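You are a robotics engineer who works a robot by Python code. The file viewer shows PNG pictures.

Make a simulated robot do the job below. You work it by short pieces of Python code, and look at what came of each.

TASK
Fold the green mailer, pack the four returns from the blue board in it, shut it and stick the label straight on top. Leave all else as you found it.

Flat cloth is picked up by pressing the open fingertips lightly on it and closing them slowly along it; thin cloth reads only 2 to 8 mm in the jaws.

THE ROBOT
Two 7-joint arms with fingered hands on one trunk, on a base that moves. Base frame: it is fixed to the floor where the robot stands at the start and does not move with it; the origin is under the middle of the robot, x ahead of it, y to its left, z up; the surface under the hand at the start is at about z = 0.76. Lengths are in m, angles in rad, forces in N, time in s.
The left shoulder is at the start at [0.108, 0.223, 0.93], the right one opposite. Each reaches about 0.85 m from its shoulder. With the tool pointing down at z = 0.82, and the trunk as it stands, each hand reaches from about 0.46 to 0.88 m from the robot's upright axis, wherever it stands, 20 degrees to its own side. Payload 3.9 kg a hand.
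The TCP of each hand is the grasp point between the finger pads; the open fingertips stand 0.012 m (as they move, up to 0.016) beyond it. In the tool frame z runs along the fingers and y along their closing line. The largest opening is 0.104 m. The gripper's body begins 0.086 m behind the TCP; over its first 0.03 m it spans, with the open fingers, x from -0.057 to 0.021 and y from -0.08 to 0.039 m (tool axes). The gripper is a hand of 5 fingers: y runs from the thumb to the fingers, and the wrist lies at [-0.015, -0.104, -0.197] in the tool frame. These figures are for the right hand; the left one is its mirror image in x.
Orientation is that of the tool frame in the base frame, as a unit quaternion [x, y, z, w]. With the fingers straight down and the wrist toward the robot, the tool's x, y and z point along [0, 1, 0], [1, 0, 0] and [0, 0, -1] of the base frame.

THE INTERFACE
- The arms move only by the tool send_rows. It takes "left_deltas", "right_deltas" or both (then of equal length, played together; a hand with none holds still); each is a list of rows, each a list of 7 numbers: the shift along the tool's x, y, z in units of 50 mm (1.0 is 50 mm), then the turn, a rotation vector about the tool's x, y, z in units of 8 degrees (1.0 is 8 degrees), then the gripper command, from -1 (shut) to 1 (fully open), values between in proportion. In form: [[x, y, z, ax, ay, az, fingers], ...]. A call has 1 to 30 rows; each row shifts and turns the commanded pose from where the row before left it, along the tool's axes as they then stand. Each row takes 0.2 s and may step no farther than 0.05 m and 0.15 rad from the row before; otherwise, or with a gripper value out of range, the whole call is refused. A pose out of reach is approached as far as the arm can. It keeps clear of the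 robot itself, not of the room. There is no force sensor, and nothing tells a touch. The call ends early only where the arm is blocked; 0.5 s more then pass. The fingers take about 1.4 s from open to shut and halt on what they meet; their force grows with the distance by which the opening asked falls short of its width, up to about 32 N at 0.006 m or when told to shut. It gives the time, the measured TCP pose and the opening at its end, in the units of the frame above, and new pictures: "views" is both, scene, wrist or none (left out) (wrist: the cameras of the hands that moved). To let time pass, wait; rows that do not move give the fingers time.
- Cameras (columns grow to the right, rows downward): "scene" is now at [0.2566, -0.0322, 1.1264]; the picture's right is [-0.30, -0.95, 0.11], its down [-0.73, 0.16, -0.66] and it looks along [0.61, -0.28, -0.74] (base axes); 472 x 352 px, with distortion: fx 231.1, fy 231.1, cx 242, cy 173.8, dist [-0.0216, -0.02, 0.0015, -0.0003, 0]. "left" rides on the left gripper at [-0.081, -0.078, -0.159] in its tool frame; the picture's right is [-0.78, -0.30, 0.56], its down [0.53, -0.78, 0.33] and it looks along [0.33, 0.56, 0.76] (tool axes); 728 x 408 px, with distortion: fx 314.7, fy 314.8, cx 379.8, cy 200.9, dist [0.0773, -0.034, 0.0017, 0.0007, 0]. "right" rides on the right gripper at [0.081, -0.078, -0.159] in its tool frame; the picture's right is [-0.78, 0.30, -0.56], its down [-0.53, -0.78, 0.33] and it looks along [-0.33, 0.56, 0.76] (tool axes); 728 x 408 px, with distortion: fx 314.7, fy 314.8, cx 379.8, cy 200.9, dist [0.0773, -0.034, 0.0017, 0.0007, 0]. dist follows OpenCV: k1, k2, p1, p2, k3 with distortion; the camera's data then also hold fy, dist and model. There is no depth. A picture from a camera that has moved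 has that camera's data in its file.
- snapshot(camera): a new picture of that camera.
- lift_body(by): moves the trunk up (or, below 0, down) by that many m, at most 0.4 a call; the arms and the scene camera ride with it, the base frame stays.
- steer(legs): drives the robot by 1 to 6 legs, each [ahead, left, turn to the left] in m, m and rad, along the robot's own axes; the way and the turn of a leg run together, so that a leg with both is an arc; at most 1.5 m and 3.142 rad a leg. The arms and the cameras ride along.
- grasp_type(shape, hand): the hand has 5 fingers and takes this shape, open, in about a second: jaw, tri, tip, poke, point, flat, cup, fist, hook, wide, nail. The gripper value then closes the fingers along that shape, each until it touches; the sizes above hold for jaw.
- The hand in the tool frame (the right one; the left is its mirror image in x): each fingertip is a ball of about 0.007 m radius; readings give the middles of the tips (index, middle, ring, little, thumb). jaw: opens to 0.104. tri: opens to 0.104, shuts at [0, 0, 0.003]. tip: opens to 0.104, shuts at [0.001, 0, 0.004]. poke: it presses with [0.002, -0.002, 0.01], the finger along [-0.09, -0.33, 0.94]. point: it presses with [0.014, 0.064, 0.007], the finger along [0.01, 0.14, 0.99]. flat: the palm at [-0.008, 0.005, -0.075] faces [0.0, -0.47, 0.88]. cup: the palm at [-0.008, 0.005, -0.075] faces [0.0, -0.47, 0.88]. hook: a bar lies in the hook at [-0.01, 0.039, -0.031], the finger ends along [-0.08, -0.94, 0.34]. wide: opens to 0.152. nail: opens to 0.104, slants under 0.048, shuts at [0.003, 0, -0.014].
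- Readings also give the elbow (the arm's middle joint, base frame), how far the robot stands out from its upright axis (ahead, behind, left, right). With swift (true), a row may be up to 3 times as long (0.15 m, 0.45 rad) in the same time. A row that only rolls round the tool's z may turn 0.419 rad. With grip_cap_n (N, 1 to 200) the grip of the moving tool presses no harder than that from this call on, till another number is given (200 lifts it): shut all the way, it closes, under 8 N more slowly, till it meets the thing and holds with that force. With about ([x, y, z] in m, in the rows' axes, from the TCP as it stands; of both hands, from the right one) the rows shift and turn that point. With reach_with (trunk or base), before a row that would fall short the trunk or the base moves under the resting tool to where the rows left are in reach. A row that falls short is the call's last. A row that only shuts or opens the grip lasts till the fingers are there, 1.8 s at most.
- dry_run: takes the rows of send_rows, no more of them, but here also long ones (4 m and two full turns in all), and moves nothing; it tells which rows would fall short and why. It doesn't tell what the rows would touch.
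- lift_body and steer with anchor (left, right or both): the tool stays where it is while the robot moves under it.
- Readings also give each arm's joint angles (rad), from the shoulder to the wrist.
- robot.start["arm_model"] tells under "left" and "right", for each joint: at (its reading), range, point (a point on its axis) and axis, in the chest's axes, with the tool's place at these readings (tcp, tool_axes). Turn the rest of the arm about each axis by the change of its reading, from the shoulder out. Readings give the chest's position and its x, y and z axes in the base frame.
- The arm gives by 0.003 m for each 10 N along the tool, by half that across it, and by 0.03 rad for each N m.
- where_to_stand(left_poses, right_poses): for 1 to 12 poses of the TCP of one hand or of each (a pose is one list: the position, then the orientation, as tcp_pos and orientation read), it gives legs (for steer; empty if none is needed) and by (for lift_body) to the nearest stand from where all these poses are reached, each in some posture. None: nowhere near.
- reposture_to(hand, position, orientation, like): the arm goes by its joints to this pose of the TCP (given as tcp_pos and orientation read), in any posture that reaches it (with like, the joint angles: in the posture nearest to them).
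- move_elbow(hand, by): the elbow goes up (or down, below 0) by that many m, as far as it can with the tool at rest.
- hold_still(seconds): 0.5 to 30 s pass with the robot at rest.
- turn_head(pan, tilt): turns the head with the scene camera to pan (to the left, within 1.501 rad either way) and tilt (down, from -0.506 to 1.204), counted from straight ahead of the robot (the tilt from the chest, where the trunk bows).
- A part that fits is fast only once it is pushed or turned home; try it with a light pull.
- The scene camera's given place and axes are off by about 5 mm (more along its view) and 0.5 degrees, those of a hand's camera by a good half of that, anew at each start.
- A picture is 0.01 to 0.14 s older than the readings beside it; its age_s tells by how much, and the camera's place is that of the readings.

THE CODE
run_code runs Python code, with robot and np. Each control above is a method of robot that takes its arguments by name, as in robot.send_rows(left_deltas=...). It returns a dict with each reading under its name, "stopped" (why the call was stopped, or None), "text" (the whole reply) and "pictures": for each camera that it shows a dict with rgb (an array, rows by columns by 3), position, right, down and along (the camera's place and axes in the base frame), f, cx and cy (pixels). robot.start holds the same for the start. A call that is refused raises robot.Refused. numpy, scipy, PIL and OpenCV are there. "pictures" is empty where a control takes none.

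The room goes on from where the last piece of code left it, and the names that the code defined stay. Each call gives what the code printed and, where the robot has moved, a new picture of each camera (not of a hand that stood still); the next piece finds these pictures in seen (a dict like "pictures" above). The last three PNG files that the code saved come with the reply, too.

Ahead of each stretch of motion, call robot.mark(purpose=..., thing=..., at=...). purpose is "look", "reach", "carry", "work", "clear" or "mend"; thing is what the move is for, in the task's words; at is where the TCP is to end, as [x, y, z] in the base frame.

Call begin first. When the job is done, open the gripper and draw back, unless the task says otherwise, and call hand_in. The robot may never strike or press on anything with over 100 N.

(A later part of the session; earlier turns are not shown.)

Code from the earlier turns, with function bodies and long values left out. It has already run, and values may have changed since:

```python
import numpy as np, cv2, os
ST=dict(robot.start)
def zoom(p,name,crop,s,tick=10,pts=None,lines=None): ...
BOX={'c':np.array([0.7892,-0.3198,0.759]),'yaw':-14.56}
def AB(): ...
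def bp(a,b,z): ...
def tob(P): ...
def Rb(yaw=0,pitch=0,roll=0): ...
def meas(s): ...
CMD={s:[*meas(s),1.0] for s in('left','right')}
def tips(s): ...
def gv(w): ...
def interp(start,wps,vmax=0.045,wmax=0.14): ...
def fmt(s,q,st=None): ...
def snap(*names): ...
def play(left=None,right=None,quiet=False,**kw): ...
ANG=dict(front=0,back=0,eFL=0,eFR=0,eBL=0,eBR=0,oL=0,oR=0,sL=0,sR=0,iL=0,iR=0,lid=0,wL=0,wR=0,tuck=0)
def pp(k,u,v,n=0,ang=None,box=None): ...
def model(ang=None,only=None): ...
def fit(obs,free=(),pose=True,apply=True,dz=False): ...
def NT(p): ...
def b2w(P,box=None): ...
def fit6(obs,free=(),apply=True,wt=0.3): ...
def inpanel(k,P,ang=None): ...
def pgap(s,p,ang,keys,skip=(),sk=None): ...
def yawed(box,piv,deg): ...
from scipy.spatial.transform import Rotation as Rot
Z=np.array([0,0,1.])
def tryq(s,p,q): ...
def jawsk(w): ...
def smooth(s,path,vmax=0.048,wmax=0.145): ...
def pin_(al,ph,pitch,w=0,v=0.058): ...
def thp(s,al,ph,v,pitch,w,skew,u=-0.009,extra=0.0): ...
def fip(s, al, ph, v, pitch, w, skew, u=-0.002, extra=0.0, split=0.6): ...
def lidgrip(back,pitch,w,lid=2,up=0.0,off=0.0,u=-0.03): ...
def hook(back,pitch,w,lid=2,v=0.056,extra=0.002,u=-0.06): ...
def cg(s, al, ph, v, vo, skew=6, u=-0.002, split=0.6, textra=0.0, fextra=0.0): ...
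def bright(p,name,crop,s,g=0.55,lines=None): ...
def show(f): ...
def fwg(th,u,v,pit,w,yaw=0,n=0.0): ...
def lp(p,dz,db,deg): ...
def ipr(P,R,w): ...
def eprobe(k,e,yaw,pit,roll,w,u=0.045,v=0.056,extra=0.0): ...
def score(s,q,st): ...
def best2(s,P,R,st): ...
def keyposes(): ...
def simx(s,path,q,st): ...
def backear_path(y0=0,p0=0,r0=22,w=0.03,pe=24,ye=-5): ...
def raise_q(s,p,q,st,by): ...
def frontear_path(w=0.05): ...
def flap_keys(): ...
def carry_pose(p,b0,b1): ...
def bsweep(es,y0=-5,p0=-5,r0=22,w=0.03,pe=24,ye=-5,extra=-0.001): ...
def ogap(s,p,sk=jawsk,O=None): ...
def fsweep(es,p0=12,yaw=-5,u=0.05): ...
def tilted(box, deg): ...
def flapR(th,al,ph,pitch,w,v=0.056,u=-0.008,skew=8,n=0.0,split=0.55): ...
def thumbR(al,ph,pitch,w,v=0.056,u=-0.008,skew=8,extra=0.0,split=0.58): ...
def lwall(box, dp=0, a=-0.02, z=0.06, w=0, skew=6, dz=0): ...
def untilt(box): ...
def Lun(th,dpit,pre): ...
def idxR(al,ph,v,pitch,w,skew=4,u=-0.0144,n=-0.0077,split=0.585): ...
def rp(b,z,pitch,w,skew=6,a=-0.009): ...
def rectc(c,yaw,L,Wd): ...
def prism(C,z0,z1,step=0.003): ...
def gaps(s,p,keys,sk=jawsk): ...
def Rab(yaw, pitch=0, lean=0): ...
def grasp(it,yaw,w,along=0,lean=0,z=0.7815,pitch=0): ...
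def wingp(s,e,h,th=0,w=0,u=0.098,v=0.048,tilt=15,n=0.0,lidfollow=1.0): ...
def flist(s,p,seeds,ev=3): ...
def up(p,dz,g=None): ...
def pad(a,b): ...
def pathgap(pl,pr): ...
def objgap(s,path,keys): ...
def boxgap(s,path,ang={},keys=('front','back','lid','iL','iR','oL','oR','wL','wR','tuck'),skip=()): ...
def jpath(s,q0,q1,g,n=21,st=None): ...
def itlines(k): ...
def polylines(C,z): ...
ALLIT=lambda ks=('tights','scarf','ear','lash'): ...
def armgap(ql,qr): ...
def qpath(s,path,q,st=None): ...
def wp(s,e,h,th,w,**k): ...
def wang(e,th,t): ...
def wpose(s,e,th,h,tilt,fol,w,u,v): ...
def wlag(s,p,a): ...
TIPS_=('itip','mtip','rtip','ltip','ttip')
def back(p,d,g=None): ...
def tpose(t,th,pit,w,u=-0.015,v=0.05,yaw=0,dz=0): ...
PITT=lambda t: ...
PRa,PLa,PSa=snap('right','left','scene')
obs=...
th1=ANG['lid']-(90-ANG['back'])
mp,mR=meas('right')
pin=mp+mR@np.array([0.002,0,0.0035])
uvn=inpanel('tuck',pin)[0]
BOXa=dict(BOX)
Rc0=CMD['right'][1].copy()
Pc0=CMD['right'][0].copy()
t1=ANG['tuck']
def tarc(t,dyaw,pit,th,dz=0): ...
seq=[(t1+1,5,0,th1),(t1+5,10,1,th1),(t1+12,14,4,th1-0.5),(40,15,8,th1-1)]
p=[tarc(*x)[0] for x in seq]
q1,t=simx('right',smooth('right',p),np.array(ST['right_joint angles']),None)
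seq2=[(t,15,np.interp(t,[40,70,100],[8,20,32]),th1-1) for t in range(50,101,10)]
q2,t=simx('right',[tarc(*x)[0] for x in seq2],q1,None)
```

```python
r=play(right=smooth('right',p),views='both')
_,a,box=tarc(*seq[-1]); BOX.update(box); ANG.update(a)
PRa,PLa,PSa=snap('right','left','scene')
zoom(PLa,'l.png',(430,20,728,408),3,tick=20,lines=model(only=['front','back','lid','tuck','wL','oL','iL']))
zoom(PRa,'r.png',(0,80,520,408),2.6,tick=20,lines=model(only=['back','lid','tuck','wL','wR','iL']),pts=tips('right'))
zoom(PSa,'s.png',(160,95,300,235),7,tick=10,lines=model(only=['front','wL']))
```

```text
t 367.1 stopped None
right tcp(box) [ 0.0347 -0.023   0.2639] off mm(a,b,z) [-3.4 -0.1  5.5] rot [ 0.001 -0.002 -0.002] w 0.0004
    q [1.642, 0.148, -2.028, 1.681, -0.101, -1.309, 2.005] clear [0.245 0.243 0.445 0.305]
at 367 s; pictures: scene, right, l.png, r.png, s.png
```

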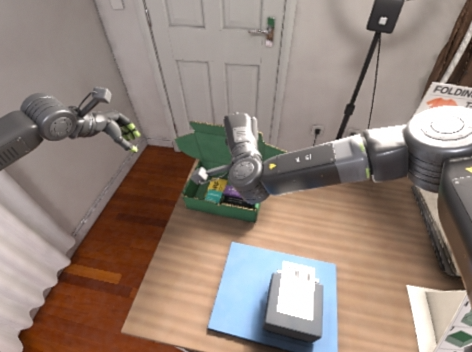

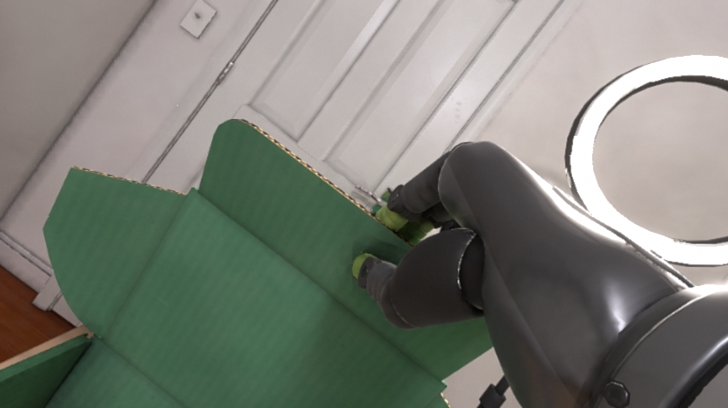

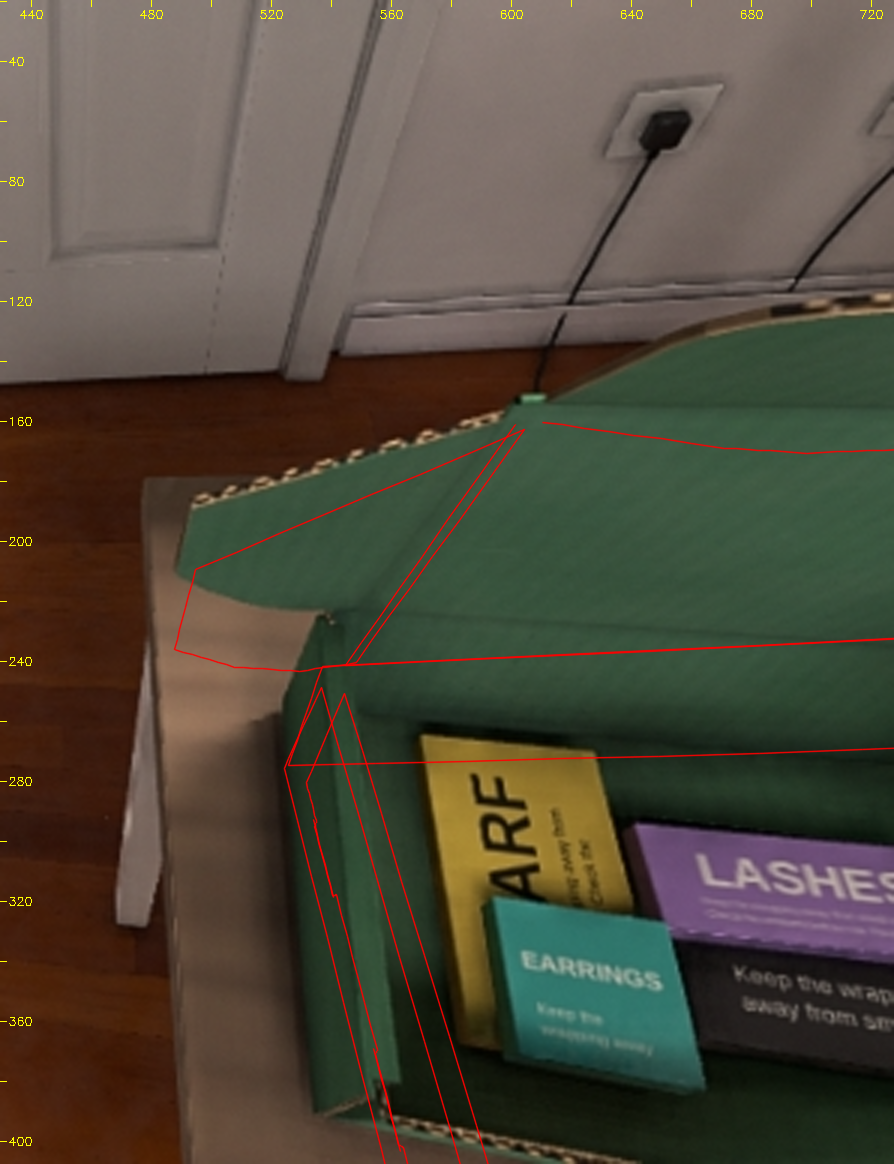

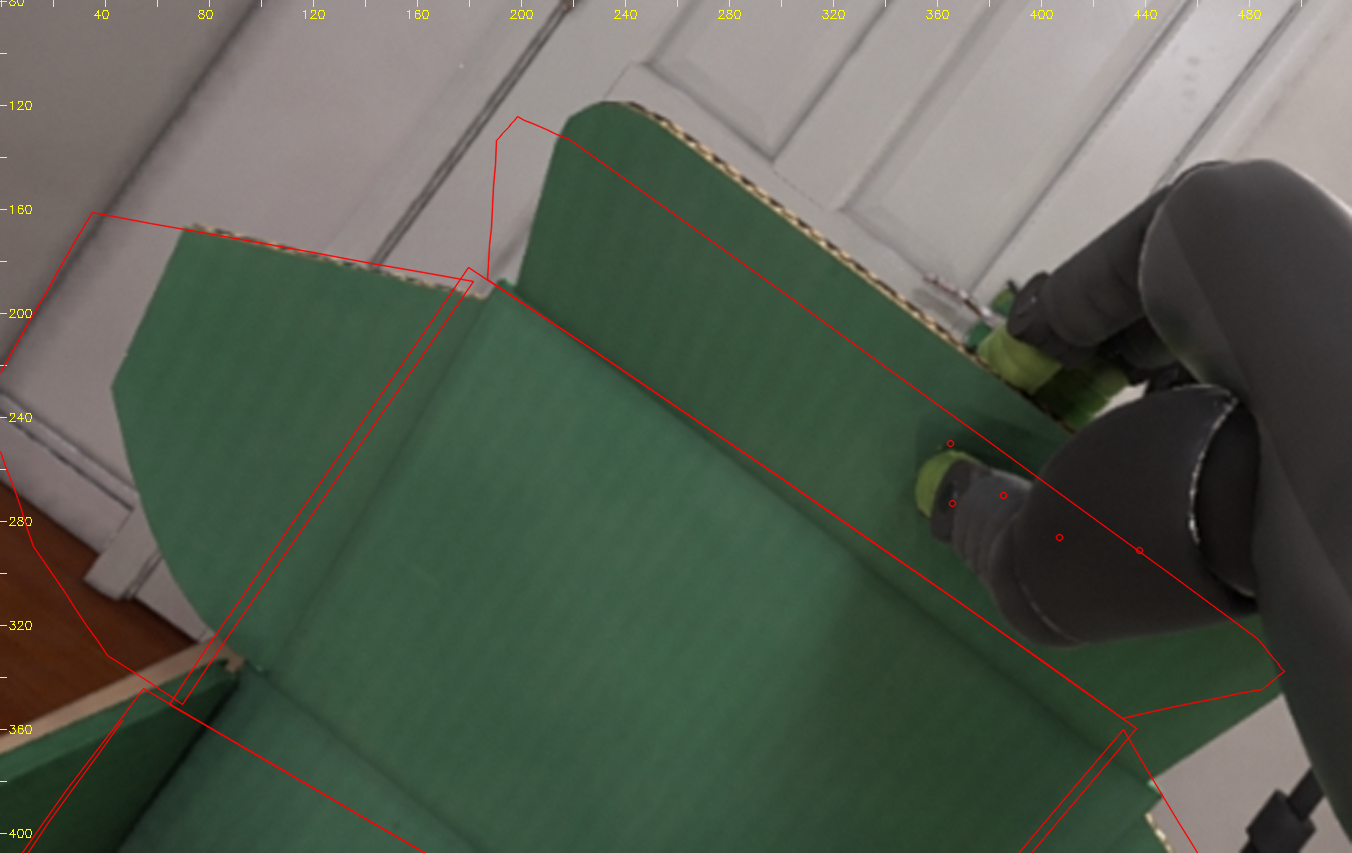

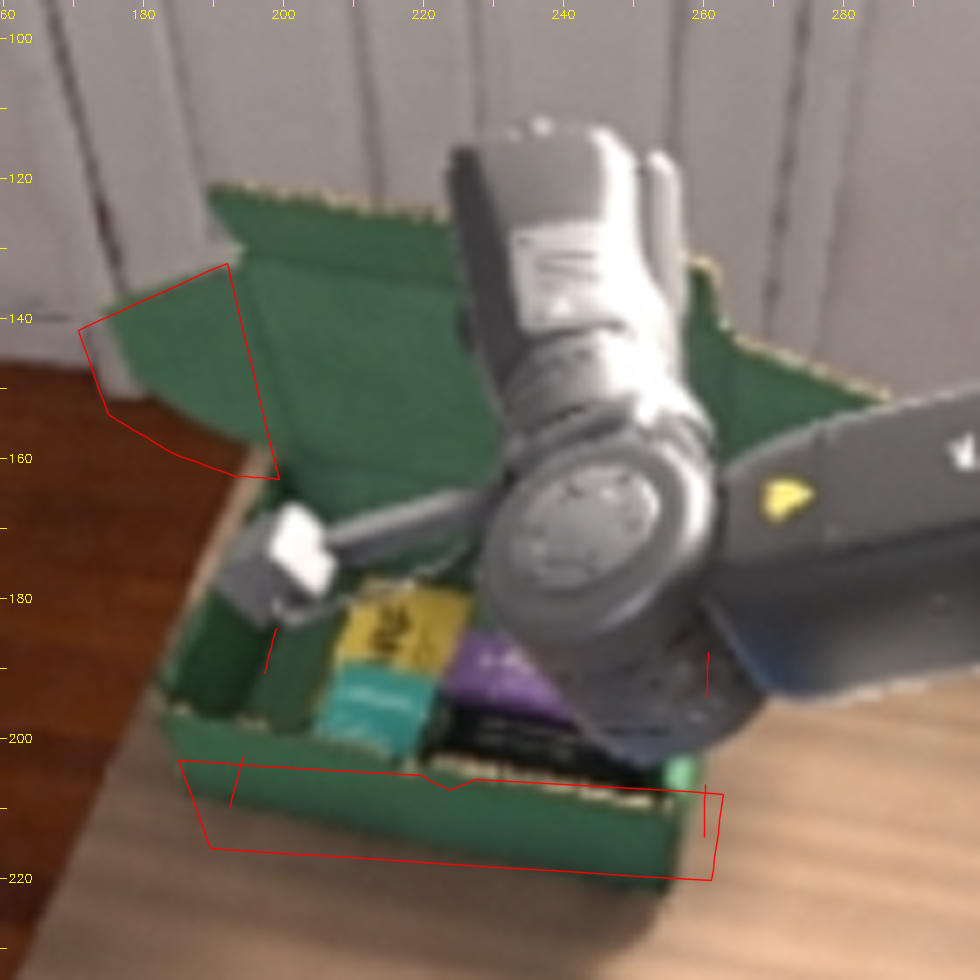

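```python
obs=[(PLa,'wL',0.1163,0.07,493.7,187.3),(PLa,'wL',0.061,0.07,488.3,210.3),(PLa,'lid',0.1083,0.1485,602.3,152.3),(PLa,'tuck',(-0.088,0.07),(0.088,0.07),719.7,120,'l'),(PLa,'tuck',(0.103,0),(0.103,0.055),636.3,139.7,'l'),
(PLa,'front',0.116,0.0768,558,392.3),(PLa,'front',0.116,0,535.7,391),(PLa,'front',(0.0117,0.0768),(0.116,0.0768),636.3,405.3,'l'),(PLa,'back',0.116,0,524,254.7),
(PRa,'wL',0.1163,0.07,71.2,167),(PRa,'wL',0.061,0.07,42.8,228.5),(PRa,'lid',0.1083,0.1485,190.8,188.2),(PRa,'lid',-0.1083,0.1485,445,383.5),(PRa,'tuck',(-0.088,0.07),(0.088,0.07),269,131.6,'l'),(PRa,'tuck',(-0.088,0.07),(0.088,0.07),361.2,202,'l'),(PRa,'lid',0.1083,0,92,336.6),
(PSa,'front',0.116,0.0768,182.4,195.3),(PSa,'front',-0.116,0.0768,255,209.7),(PSa,'front',-0.116,0,254.9,221.4),(PSa,'front',0.116,0,186.7,208.1)]
fit6(obs,free=('lid','tuck','wL'),apply=False)
fit(obs,free=('lid','tuck','wL'))
A,B=AB(); print(inpanel('tuck',tips('right')),NT(BOX['c']))
print(np.round(Rot.from_matrix(Rb(0,0,0).T@meas('right')[1]).as_euler('XYZ',degrees=True),1))
```

```text
{'c': array([0.8731, 0.0222, 0.7584]), 'yaw': np.float64(-22.2062), 'rx': np.float64(0.6024), 'ry': np.float64(-2.3727)} [0.815 0.313] {'lid': 15.3, 'tuck': 15.7, 'wL': 10.9} res [-1.1 -0.1 -1.9 -0.5 -0.6  0.6 -4.6  0.1  0.   4.4  2.   1.9  5.5  0.4 -2.4 -0.6 -1.8 -0.6 -0.  -1.4 -2.7 -1.4  0.9  4.8  5.4 10.2 -2.5 -0.3  1.   1.2  0.2
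  0.3 -0.2  0.3  0.1]
box [0.869 0.023 0.761] yaw -22.89 moved [10.5  6.9  0. ] {'lid': np.float64(17.4), 'tuck': np.float64(15.4), 'wL': np.float64(10.7)} res [-2.3 -0.4 -2.1 -0.7 -3.5  1.1 -4.9  2.2  0.   3.1  3.   4.6  5.   1.8  0.1 -0.4  0.8  0.2  2.6 -2.9 -1.4 -1.8  0.8  6.5  6.  10.3  0.  -0.9 -0.1  0.8 -0.5
  0.1  0.1 -0.2 -0. ]
[[-0.0133  0.0481 -0.0004]
 [-0.0309  0.0443 -0.0018]
 [-0.0473  0.044  -0.0026]
 [-0.0636  0.053  -0.0056]
 [-0.0216  0.0435  0.0105]] [0.811 0.313]
[-49.8  15.2 -14.7]
at 367 s; pictures: none, as the robot has not moved
```

```python
zoom(PLa,'l.png',(430,60,728,408),3,tick=20,lines=model(only=['front','back','lid','tuck','wL','oL','iL']))
zoom(PRa,'r.png',(0,80,520,408),2.6,tick=20,lines=model(only=['back','lid','tuck','wL','wR','iL']),pts=tips('right'))
zoom(PSa,'s.png',(160,95,300,235),7,tick=10,lines=model(only=['front','wL','wR','tuck','lid']))
print(PRa.get('age_s'),PRa['position'],meas('right')[0]+meas('right')[1]@np.array([0.081,-0.078,-0.159]))
```

```text
0.048 [0.7187 0.0783 1.0653] [0.715  0.0803 1.0607]
at 367 s; pictures: l.png, r.png, s.png
```

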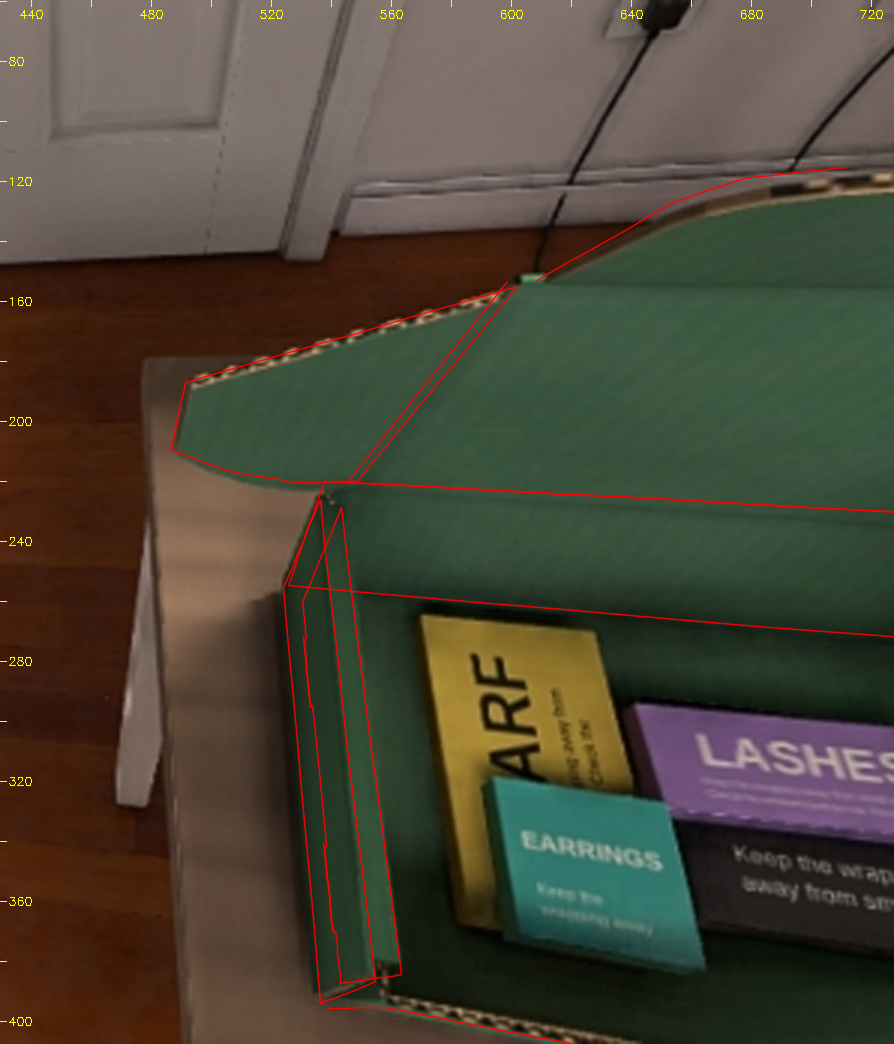

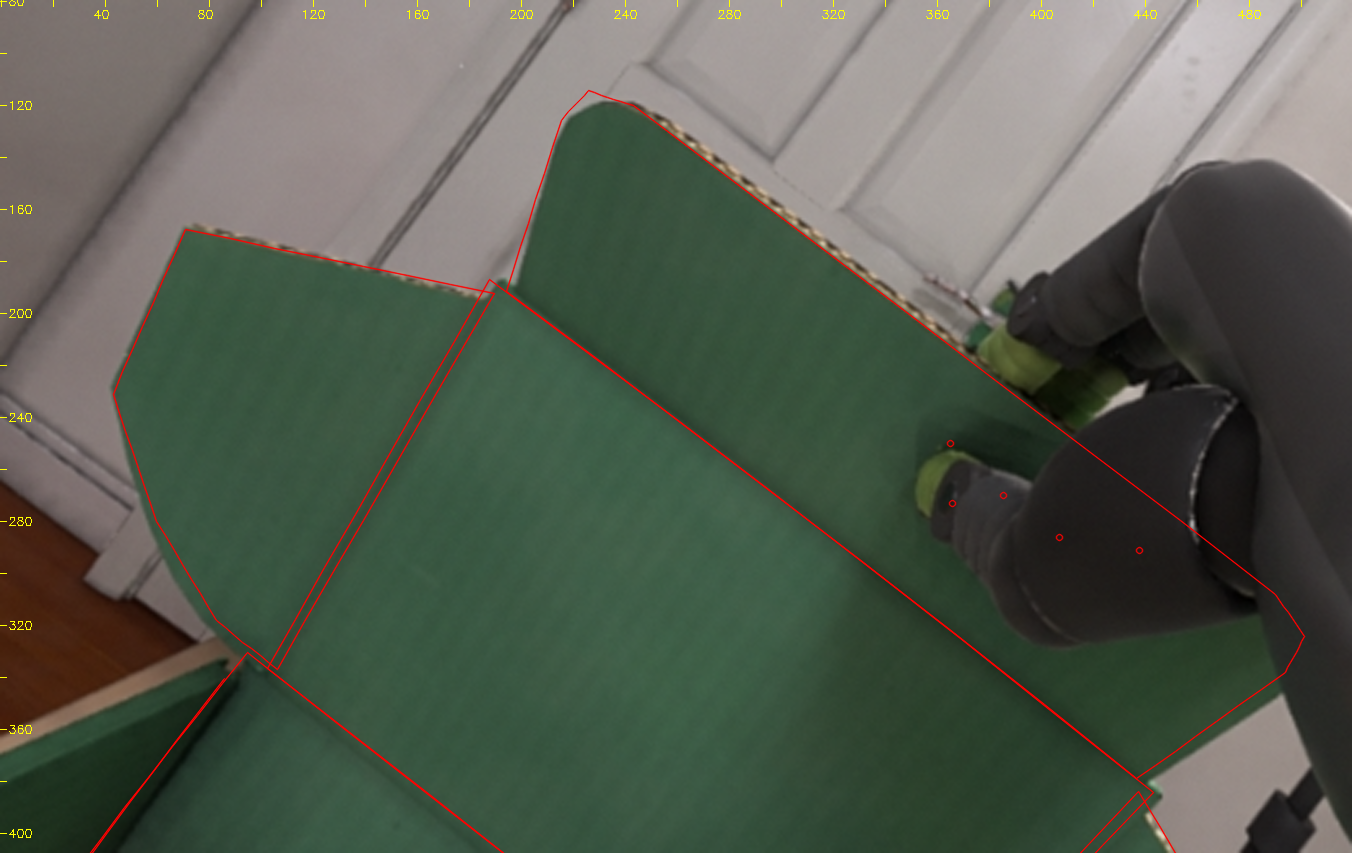

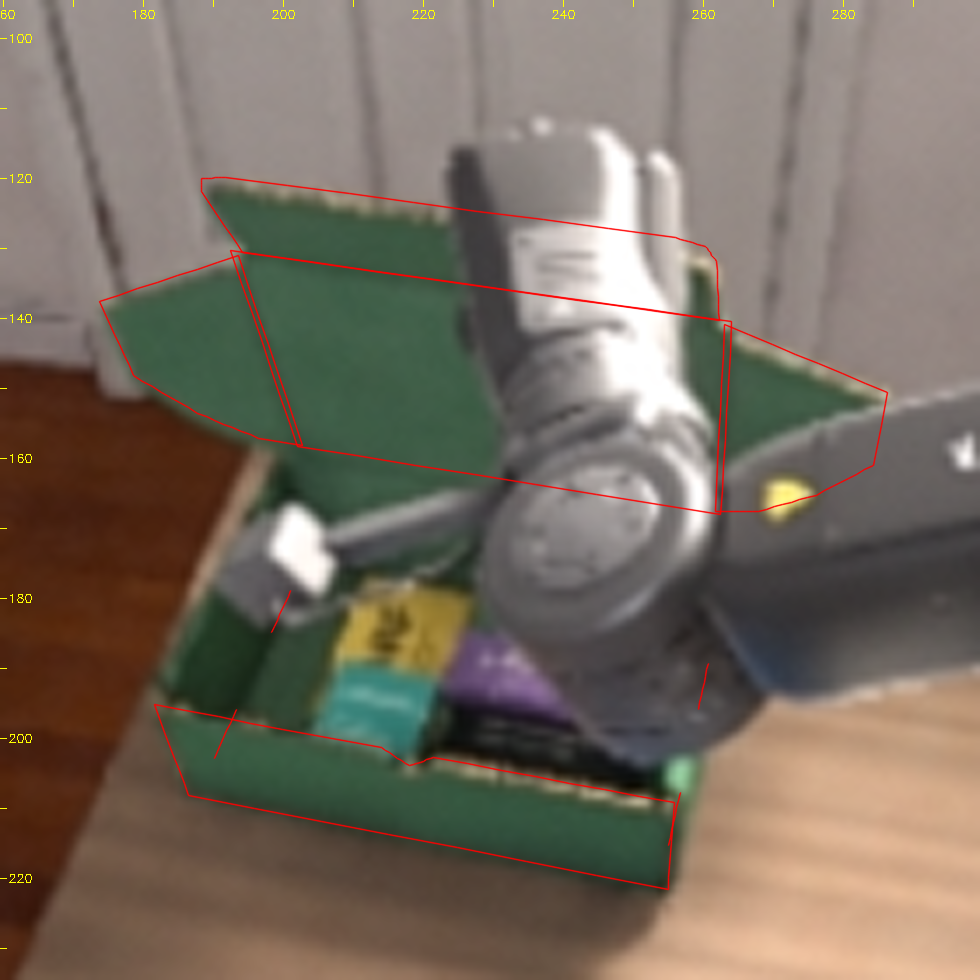

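```python
obs2=[o for o in obs if not(len(o)==7 and o[0] is PRa)]+[(PRa,'tuck',(-0.088,0.07),(0.088,0.07),800/2.6-0.3,80+217/2.6-0.3,'l'),(PRa,'tuck',(-0.088,0.07),(0.088,0.07),950/2.6-0.3,80+333/2.6-0.3,'l')]
fit(obs2,free=('lid','tuck','wL'))
A,B=AB(); mp,mR=meas('right'); pin=mp+mR@np.array([0.002,0,0.0035]); uvn=inpanel('tuck',pin)[0]; print(uvn)
BOXa=dict(BOX); Rc0=CMD['right'][1].copy(); Pc0=CMD['right'][0].copy()
def tarc(t,pit,th,dz=0,w=0):
    a=dict(ANG); a['tuck']=t; a['lid']=th+(90-ANG['back'])
    P=pp('tuck',uvn[0],uvn[1],0.002,a)
    R=Rot.from_rotvec(-B*np.radians(pit)).as_matrix()@Rc0
    return (P-R@np.array([0.002,0,0.0035])+dz*Z,R,gv(w) if w else -1.0),a
seq=[(38,6,8,-0.001),(42,11,7.5,-0.001),(50,14,7,-0.001),(60,16,6,-0.001)]
seq2=[(70,18,5.5,-0.001),(80,21,5,-0.001),(90,23,5,-0.001),(100,26,5,-0.001)]
p=[tarc(*x)[0] for x in seq]; p2=[tarc(*x)[0] for x in seq2]
q1,t=simx('right',smooth('right',p),np.array(ST['right_joint angles']),None); print(t)
q2,t=simx('right',p2,q1,None); print(t)
print([np.round(tob(x[0])-tob(Pc0),4).tolist() for x in p+p2])
for x in seq+seq2:
    P_,a=tarc(*x); print(x[0],pgap('right',P_,a,['tuck','lid','front','wR'],skip=TIPS_,sk=jawsk),np.round(P_[1][:,2]@np.c_[A,B,Z],2))
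```

```text
box [0.8691 0.023  0.761 ] yaw -22.90 moved [0.1 0.  0. ] {'lid': np.float64(17.3), 'tuck': np.float64(16.0), 'wL': np.float64(10.9)} res [-2.3 -0.4 -2.1 -0.7 -3.6  0.8 -3.7  2.  -0.   2.9  3.   4.5  4.9  1.8  0.1 -0.4  0.9  0.1  2.6 -2.7 -1.4 -1.8  0.5 10.4 -0.1 -0.9 -0.1  0.8 -0.6  0.   0.1
 -0.2 -0.   5.1  4.4]
[-0.0191  0.0438  0.0048]
card 0.237 prn 0.172 tab 0.231 err 0.000 |q6| 1.36 jump 0.13 marg 0.40 q [ 1.53  0.08 -2.16  1.57 -0.43 -1.47  2.09]
card 0.234 prn 0.124 tab 0.167 err 0.000 |q6| 1.50 jump 0.06 marg 0.30 q [ 1.42  0.01 -2.26  1.39 -0.6  -1.57  2.16]
[[-0.0004, 0.0003, -0.001], [-0.001, 0.0003, -0.0031], [-0.003, 0.0003, -0.0078], [-0.0035, 0.0003, -0.0137], [-0.0044, 0.0003, -0.0207], [-0.0041, 0.0003, -0.0279], [-0.0038, 0.0003, -0.0356], [-0.0022, 0.0003, -0.0432]]
38 {'tuck': (0.002, 'i'), 'lid': (0.046, 'l'), 'front': (0.168, 'w'), 'wR': (0.062, 'l')} [ 0.8   0.26 -0.54]
42 {'tuck': (0.001, 'i'), 'lid': (0.046, 'l'), 'front': (0.15, 'w'), 'wR': (0.062, 'l')} [ 0.84  0.26 -0.47]
50 {'tuck': (0.003, 'i'), 'lid': (0.045, 'l'), 'front': (0.138, 'w'), 'wR': (0.061, 'l')} [ 0.86  0.26 -0.43]
60 {'tuck': (0.005, 'i'), 'lid': (0.043, 'l'), 'front': (0.127, 'w'), 'wR': (0.06, 'l')} [ 0.88  0.26 -0.4 ]
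70 {'tuck': (0.007, 'i'), 'lid': (0.04, 'l'), 'front': (0.115, 'w'), 'wR': (0.058, 'l')} [ 0.89  0.26 -0.37]
80 {'tuck': (0.006, 't'), 'lid': (0.038, 'l'), 'front': (0.1, 'w'), 'wR': (0.056, 'l')} [ 0.91  0.26 -0.32]
90 {'tuck': (0.003, 't'), 'lid': (0.035, 'l'), 'front': (0.087, 'w'), 'wR': (0.054, 'l')} [ 0.92  0.26 -0.29]
100 {'tuck': (-0.0, 't'), 'lid': (0.033, 'l'), 'front': (0.071, 'w'), 'wR': (0.052, 'l')} [ 0.93  0.26 -0.24]
at 367 s; pictures: none, as the robot has not moved
```

```python
r=play(right=smooth('right',p),views='both')
_,a=tarc(*seq[-1]); ANG.update(a)
PRa,PLa,PSa=snap('right','left','scene')
zoom(PLa,'l.png',(430,60,728,408),3,tick=20,lines=model(only=['front','back','lid','tuck','wL','oL','iL']))
zoom(PRa,'r.png',(0,80,520,408),2.6,tick=20,lines=model(only=['back','lid','tuck','wL','wR','iL']),pts=tips('right'))
```

```text
t 368.3 stopped None
right tcp(box) [ 0.0232 -0.0212  0.252 ] off mm(a,b,z) [-3.3  0.7  7.4] rot [ 0.001 -0.009 -0.003] w 0.0004
    q [1.445, 0.14, -2.018, 1.59, -0.524, -1.431, 1.96] clear [0.208 0.178 0.444 0.239]
at 368 s; pictures: scene, right, l.png, r.png
```

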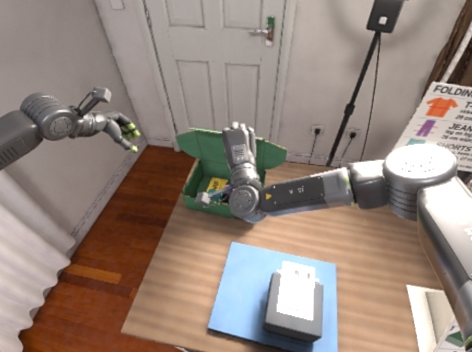

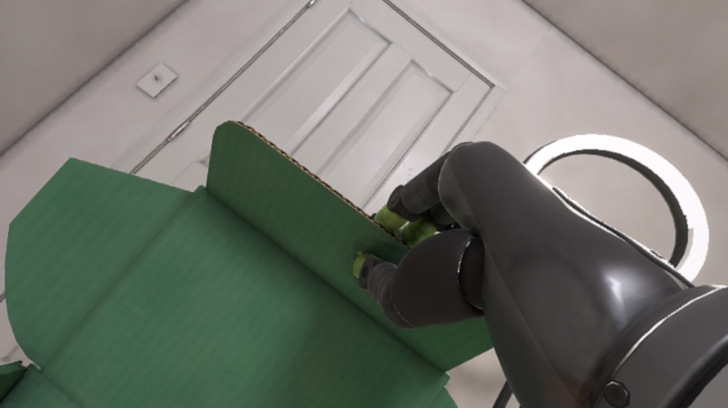

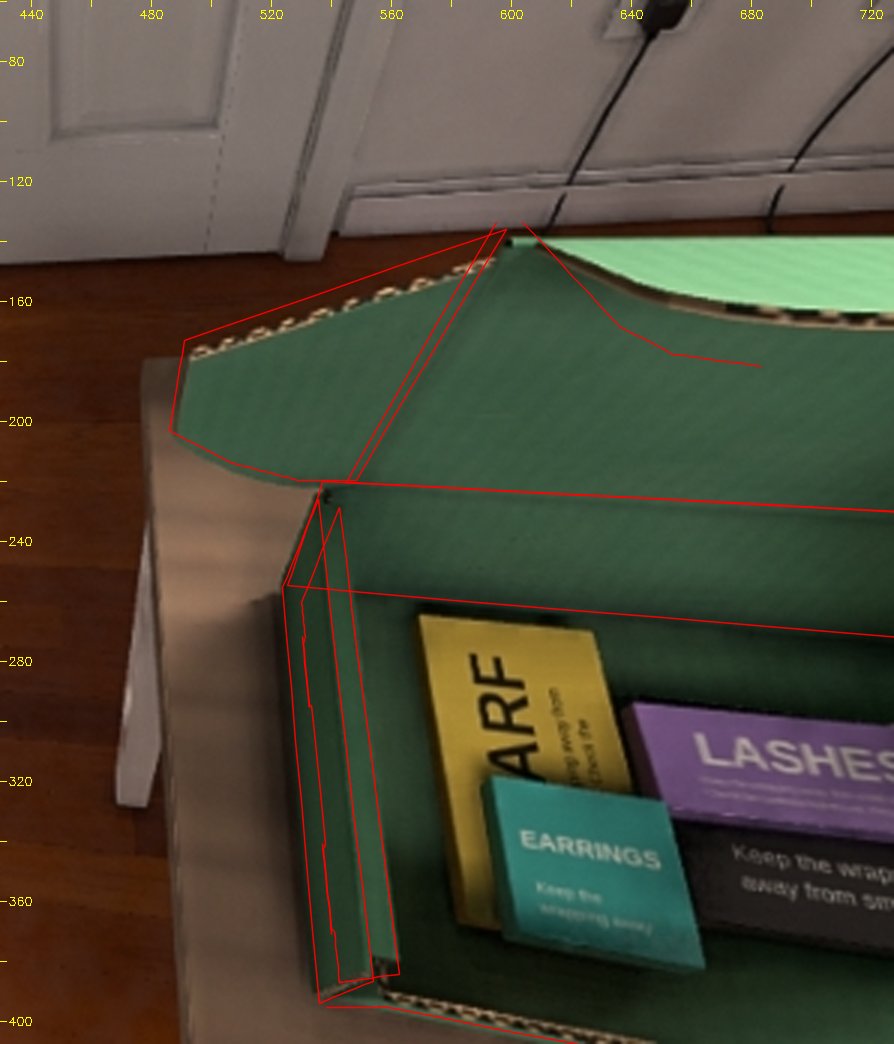

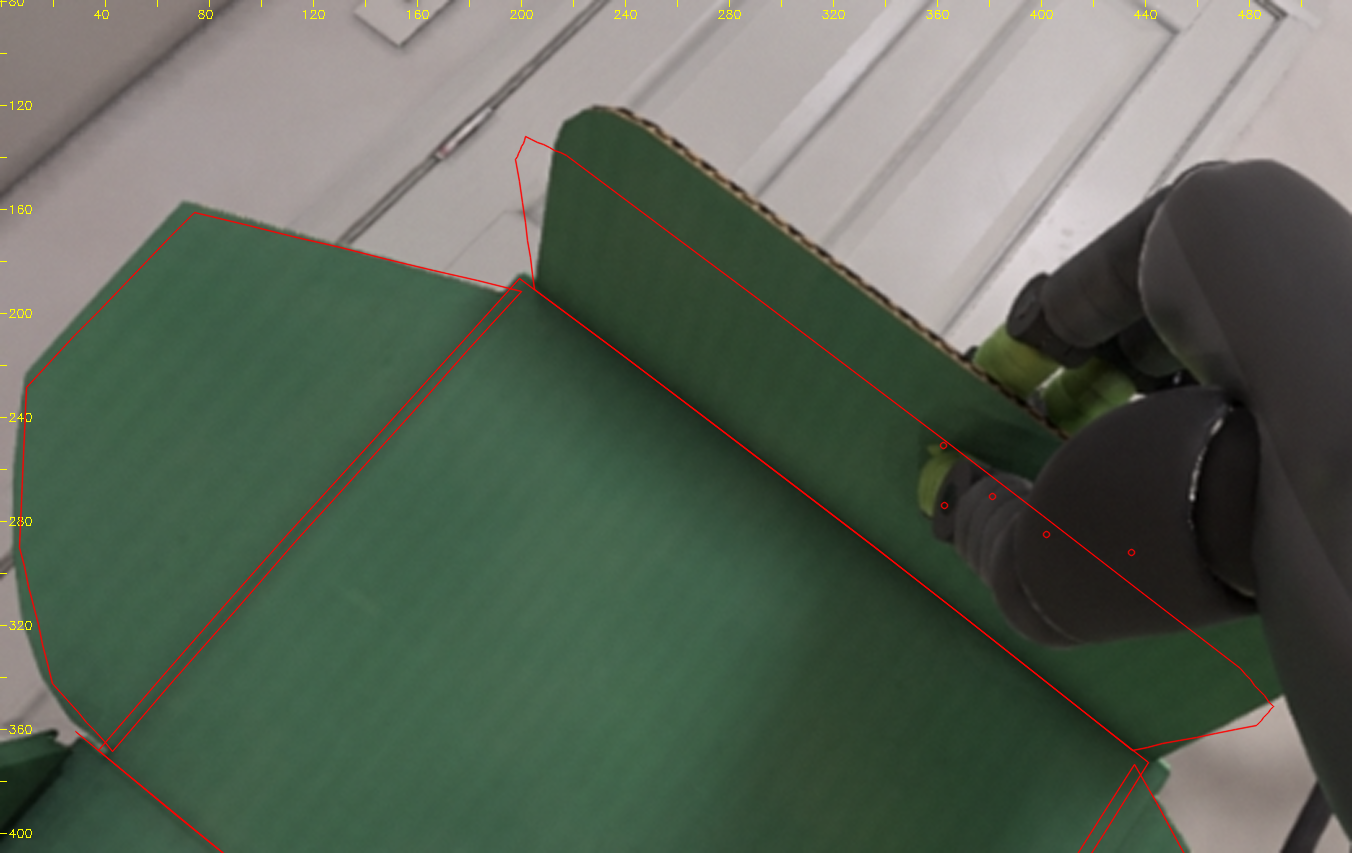

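```python
seq2=[(70,18,5,-0.001),(80,21,4.5,-0.0015),(90,24,4,-0.002),(100,27,4,-0.002)]
p2=[tarc(*x)[0] for x in seq2]
r=play(right=smooth('right',p2),views='both')
_,a=tarc(92,26,5); ANG.update(a)
PRa,PLa,PSa=snap('right','left','scene')
zoom(PLa,'l.png',(430,60,728,408),3,tick=20,lines=model(only=['front','back','lid','tuck','wL','oL','iL']))
zoom(PRa,'r.png',(0,80,520,408),2.6,tick=20,lines=model(only=['back','lid','tuck','wL','wR','iL']),pts=tips('right'))
```

```text
t 369.5 stopped None
right tcp(box) [ 0.0273 -0.021   0.2239] off mm(a,b,z) [-2.9  0.8  8.8] rot [ 0.006 -0.026  0.002] w 0.0011
    q [1.297, 0.087, -2.059, 1.379, -0.812, -1.484, 2.03] clear [0.198 0.123 0.461 0.168]
at 370 s; pictures: scene, right, l.png, r.png
```

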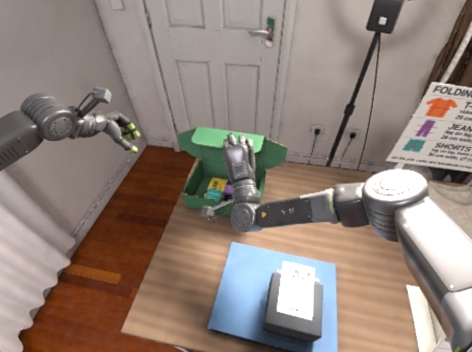

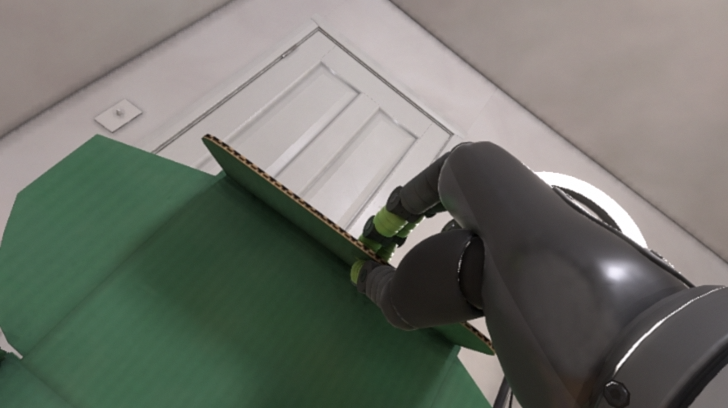

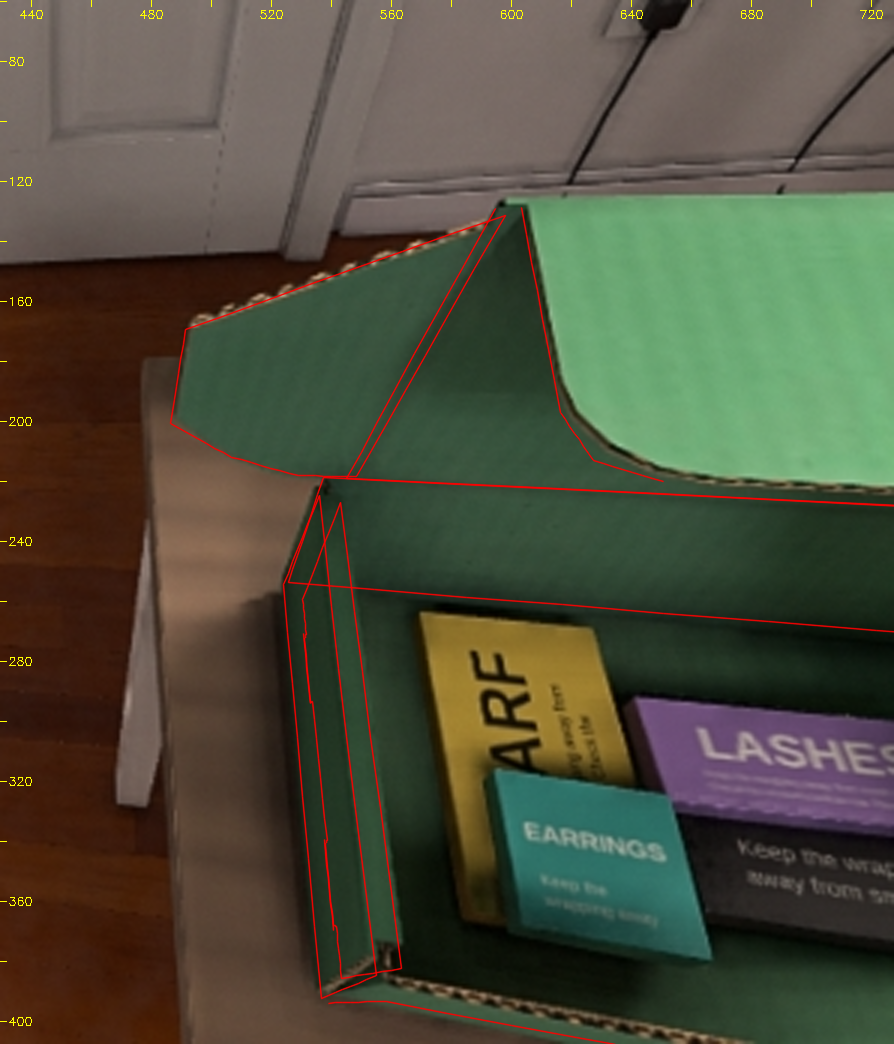

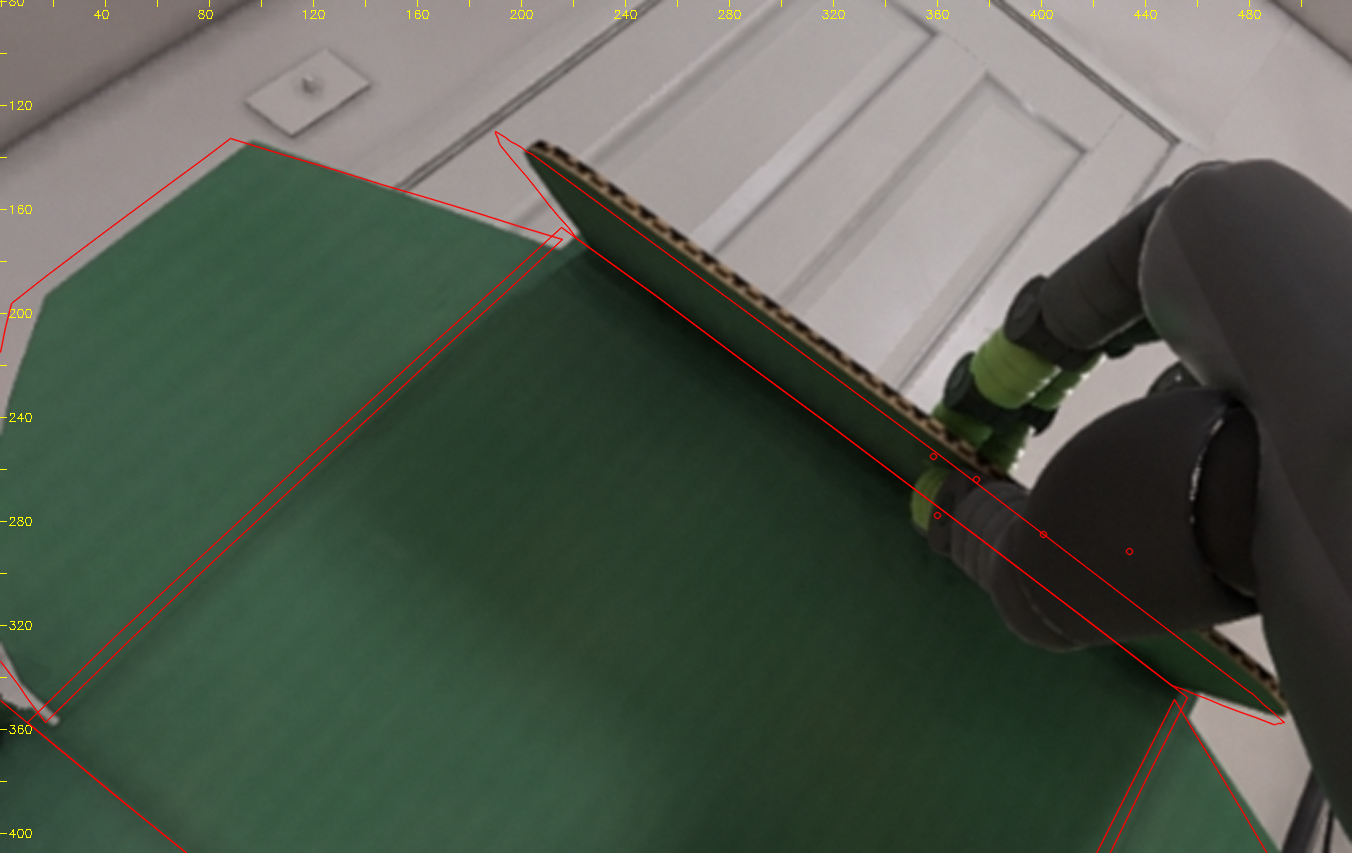

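```python
qR=np.array(ST['right_joint angles']); qL=np.array(ST['left_joint angles'])
pX=[tarc(110,29,4,-0.002)[0]]
rel=[tarc(90,25,4,0,w=0.03)[0],tarc(62,18,4,0.004,w=0.05)[0]]
P0R=wpose('right',0,3,16,68,3,0.04,0.095,0.041); preR=back(P0R,0.06); 
o1=(bp(0.0,-0.03,0.272),rel[-1][1],gv(0.05))
Rm=Rot.from_matrix(o1[1]); Rn=Rot.from_matrix(preR[1]); mid=(Rm*Rot.from_rotvec((Rm.inv()*Rn).as_rotvec()*0.6)).as_matrix()
o2=(bp(0.005,-0.13,0.275),mid,gv(0.045))
pr=interp(tuple(CMD['right']),pX+rel+[o1,o2,preR,P0R])
q,t=simx('right',pr,qR,None); print(len(pr),t)
aR=wang(0,3,47); print([boxgap('right',[x],aR) for x in pr[3:]])
print(fmt('right',q)); flist('right',P0R,[q],2)
```

```text
16 card 0.129 prn 0.112 tab 0.149 err 0.000 |q6| 1.16 jump 0.17 marg 0.47 q [ 1.34  0.43 -1.46  1.47  0.63 -1.16  1.74]
[(0.021, 'itip', 0), (0.018, 'itip', 0), (0.015, 'mtip', 0), (0.012, 'mtip', 0), (0.012, 'itip', 0), (0.014, 'itip', 0), (0.024, 'itip', 0), (0.03, 'itip', 0), (0.041, 'itip', 0), (0.032, 'mtip', 0), (0.027, 'mtip', 0), (0.011, 'mtip', 0), (0.01, 'rtip', 0)]
[ 1.34  0.43 -1.46  1.47  0.63 -1.16  1.74] elbow [ 0.509 -0.341  1.12 ] card/printer/sign/table [0.129 0.292 0.407 0.268]
  fam
      [ 1.96  0.18 -2.45  1.47  1.   -0.64  2.34] elbow [ 0.539 -0.275  1.296] card/printer/sign/table [0.292 0.307 0.407 0.268]
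      [ 1.78  0.33 -2.13  1.47  0.9  -0.84  2.12] elbow [ 0.53  -0.319  1.243] card/printer/sign/table [0.242 0.307 0.407 0.268]
      [ 1.57  0.42 -1.8   1.47  0.78 -1.01  1.93] elbow [ 0.52  -0.341  1.182] card/printer/sign/table [0.185 0.307 0.407 0.268]
      [ 1.34  0.43 -1.46  1.47  0.63 -1.16  1.74] elbow [ 0.509 -0.341  1.12 ] card/printer/sign/table [0.129 0.292 0.407 0.268]
      [ 1.12  0.37 -1.12  1.47  0.47 -1.28  1.53] elbow [ 0.498 -0.322  1.06 ] card/printer/sign/table [0.1   0.253 0.407 0.268]
      [ 0.93  0.24 -0.8   1.47  0.28 -1.37  1.3 ] elbow [ 0.488 -0.282  1.008] card/printer/sign/table [0.125 0.202 0.407 0.248]
      [ 0.79  0.06 -0.51  1.47  0.07 -1.41  1.06] elbow [ 0.481 -0.223  0.97 ] card/printer/sign/table [0.176 0.146 0.407 0.21 ]
      [ 0.7  -0.16 -0.23  1.47 -0.15 -1.4   0.8 ] elbow [ 0.478 -0.153  0.956] card/printer/sign/table [0.236 0.113 0.407 0.196]
at 370 s; pictures: none, as the robot has not moved
```

```python
r=play(right=smooth('right',pX),views='none')
robot.mark(purpose='clear',thing='green mailer tuck flap',at=[float(v) for v in o2[0]])
rel=[tarc(100,27,4,0.0,w=0.008)[0],tarc(88,24,4,0.0,w=0.025)[0],tarc(75,21,4,0.002,w=0.04)[0],tarc(62,18,4,0.004,w=0.05)[0]]
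r=play(right=smooth('right',rel+[rel[-1]]),views='both')
ANG.update(wang(0,3,47)); ANG['wL']=11
PRa,PLa,PSa=snap('right','left','scene')
zoom(PLa,'l.png',(430,60,728,408),3,tick=20,lines=model(only=['front','back','lid','tuck','wL','oL','iL']))
zoom(PRa,'r.png',(0,80,520,408),2.6,tick=20,lines=model(only=['back','lid','tuck','wL','wR','iL']),pts=tips('right'))
```

```text
t 370.1 stopped None
right tcp(box) [ 0.0312 -0.0208  0.2183] off mm(a,b,z) [-1.8  1.1 10.4] rot [-0.001 -0.031  0.002] w 0.0011
    q [1.26, 0.075, -2.053, 1.312, -0.876, -1.478, 2.046] clear [0.198 0.116 0.467 0.154]
t 371.6 stopped None
right tcp(box) [ 0.0328 -0.0209  0.251 ] off mm(a,b,z) [1.2 1.  1. ] rot [-0.001  0.002  0.004] w 0.0475
    q [1.372, 0.162, -1.941, 1.555, -0.618, -1.379, 1.906] clear [0.192 0.173 0.444 0.23 ]
at 372 s; pictures: scene, right, l.png, r.png
```

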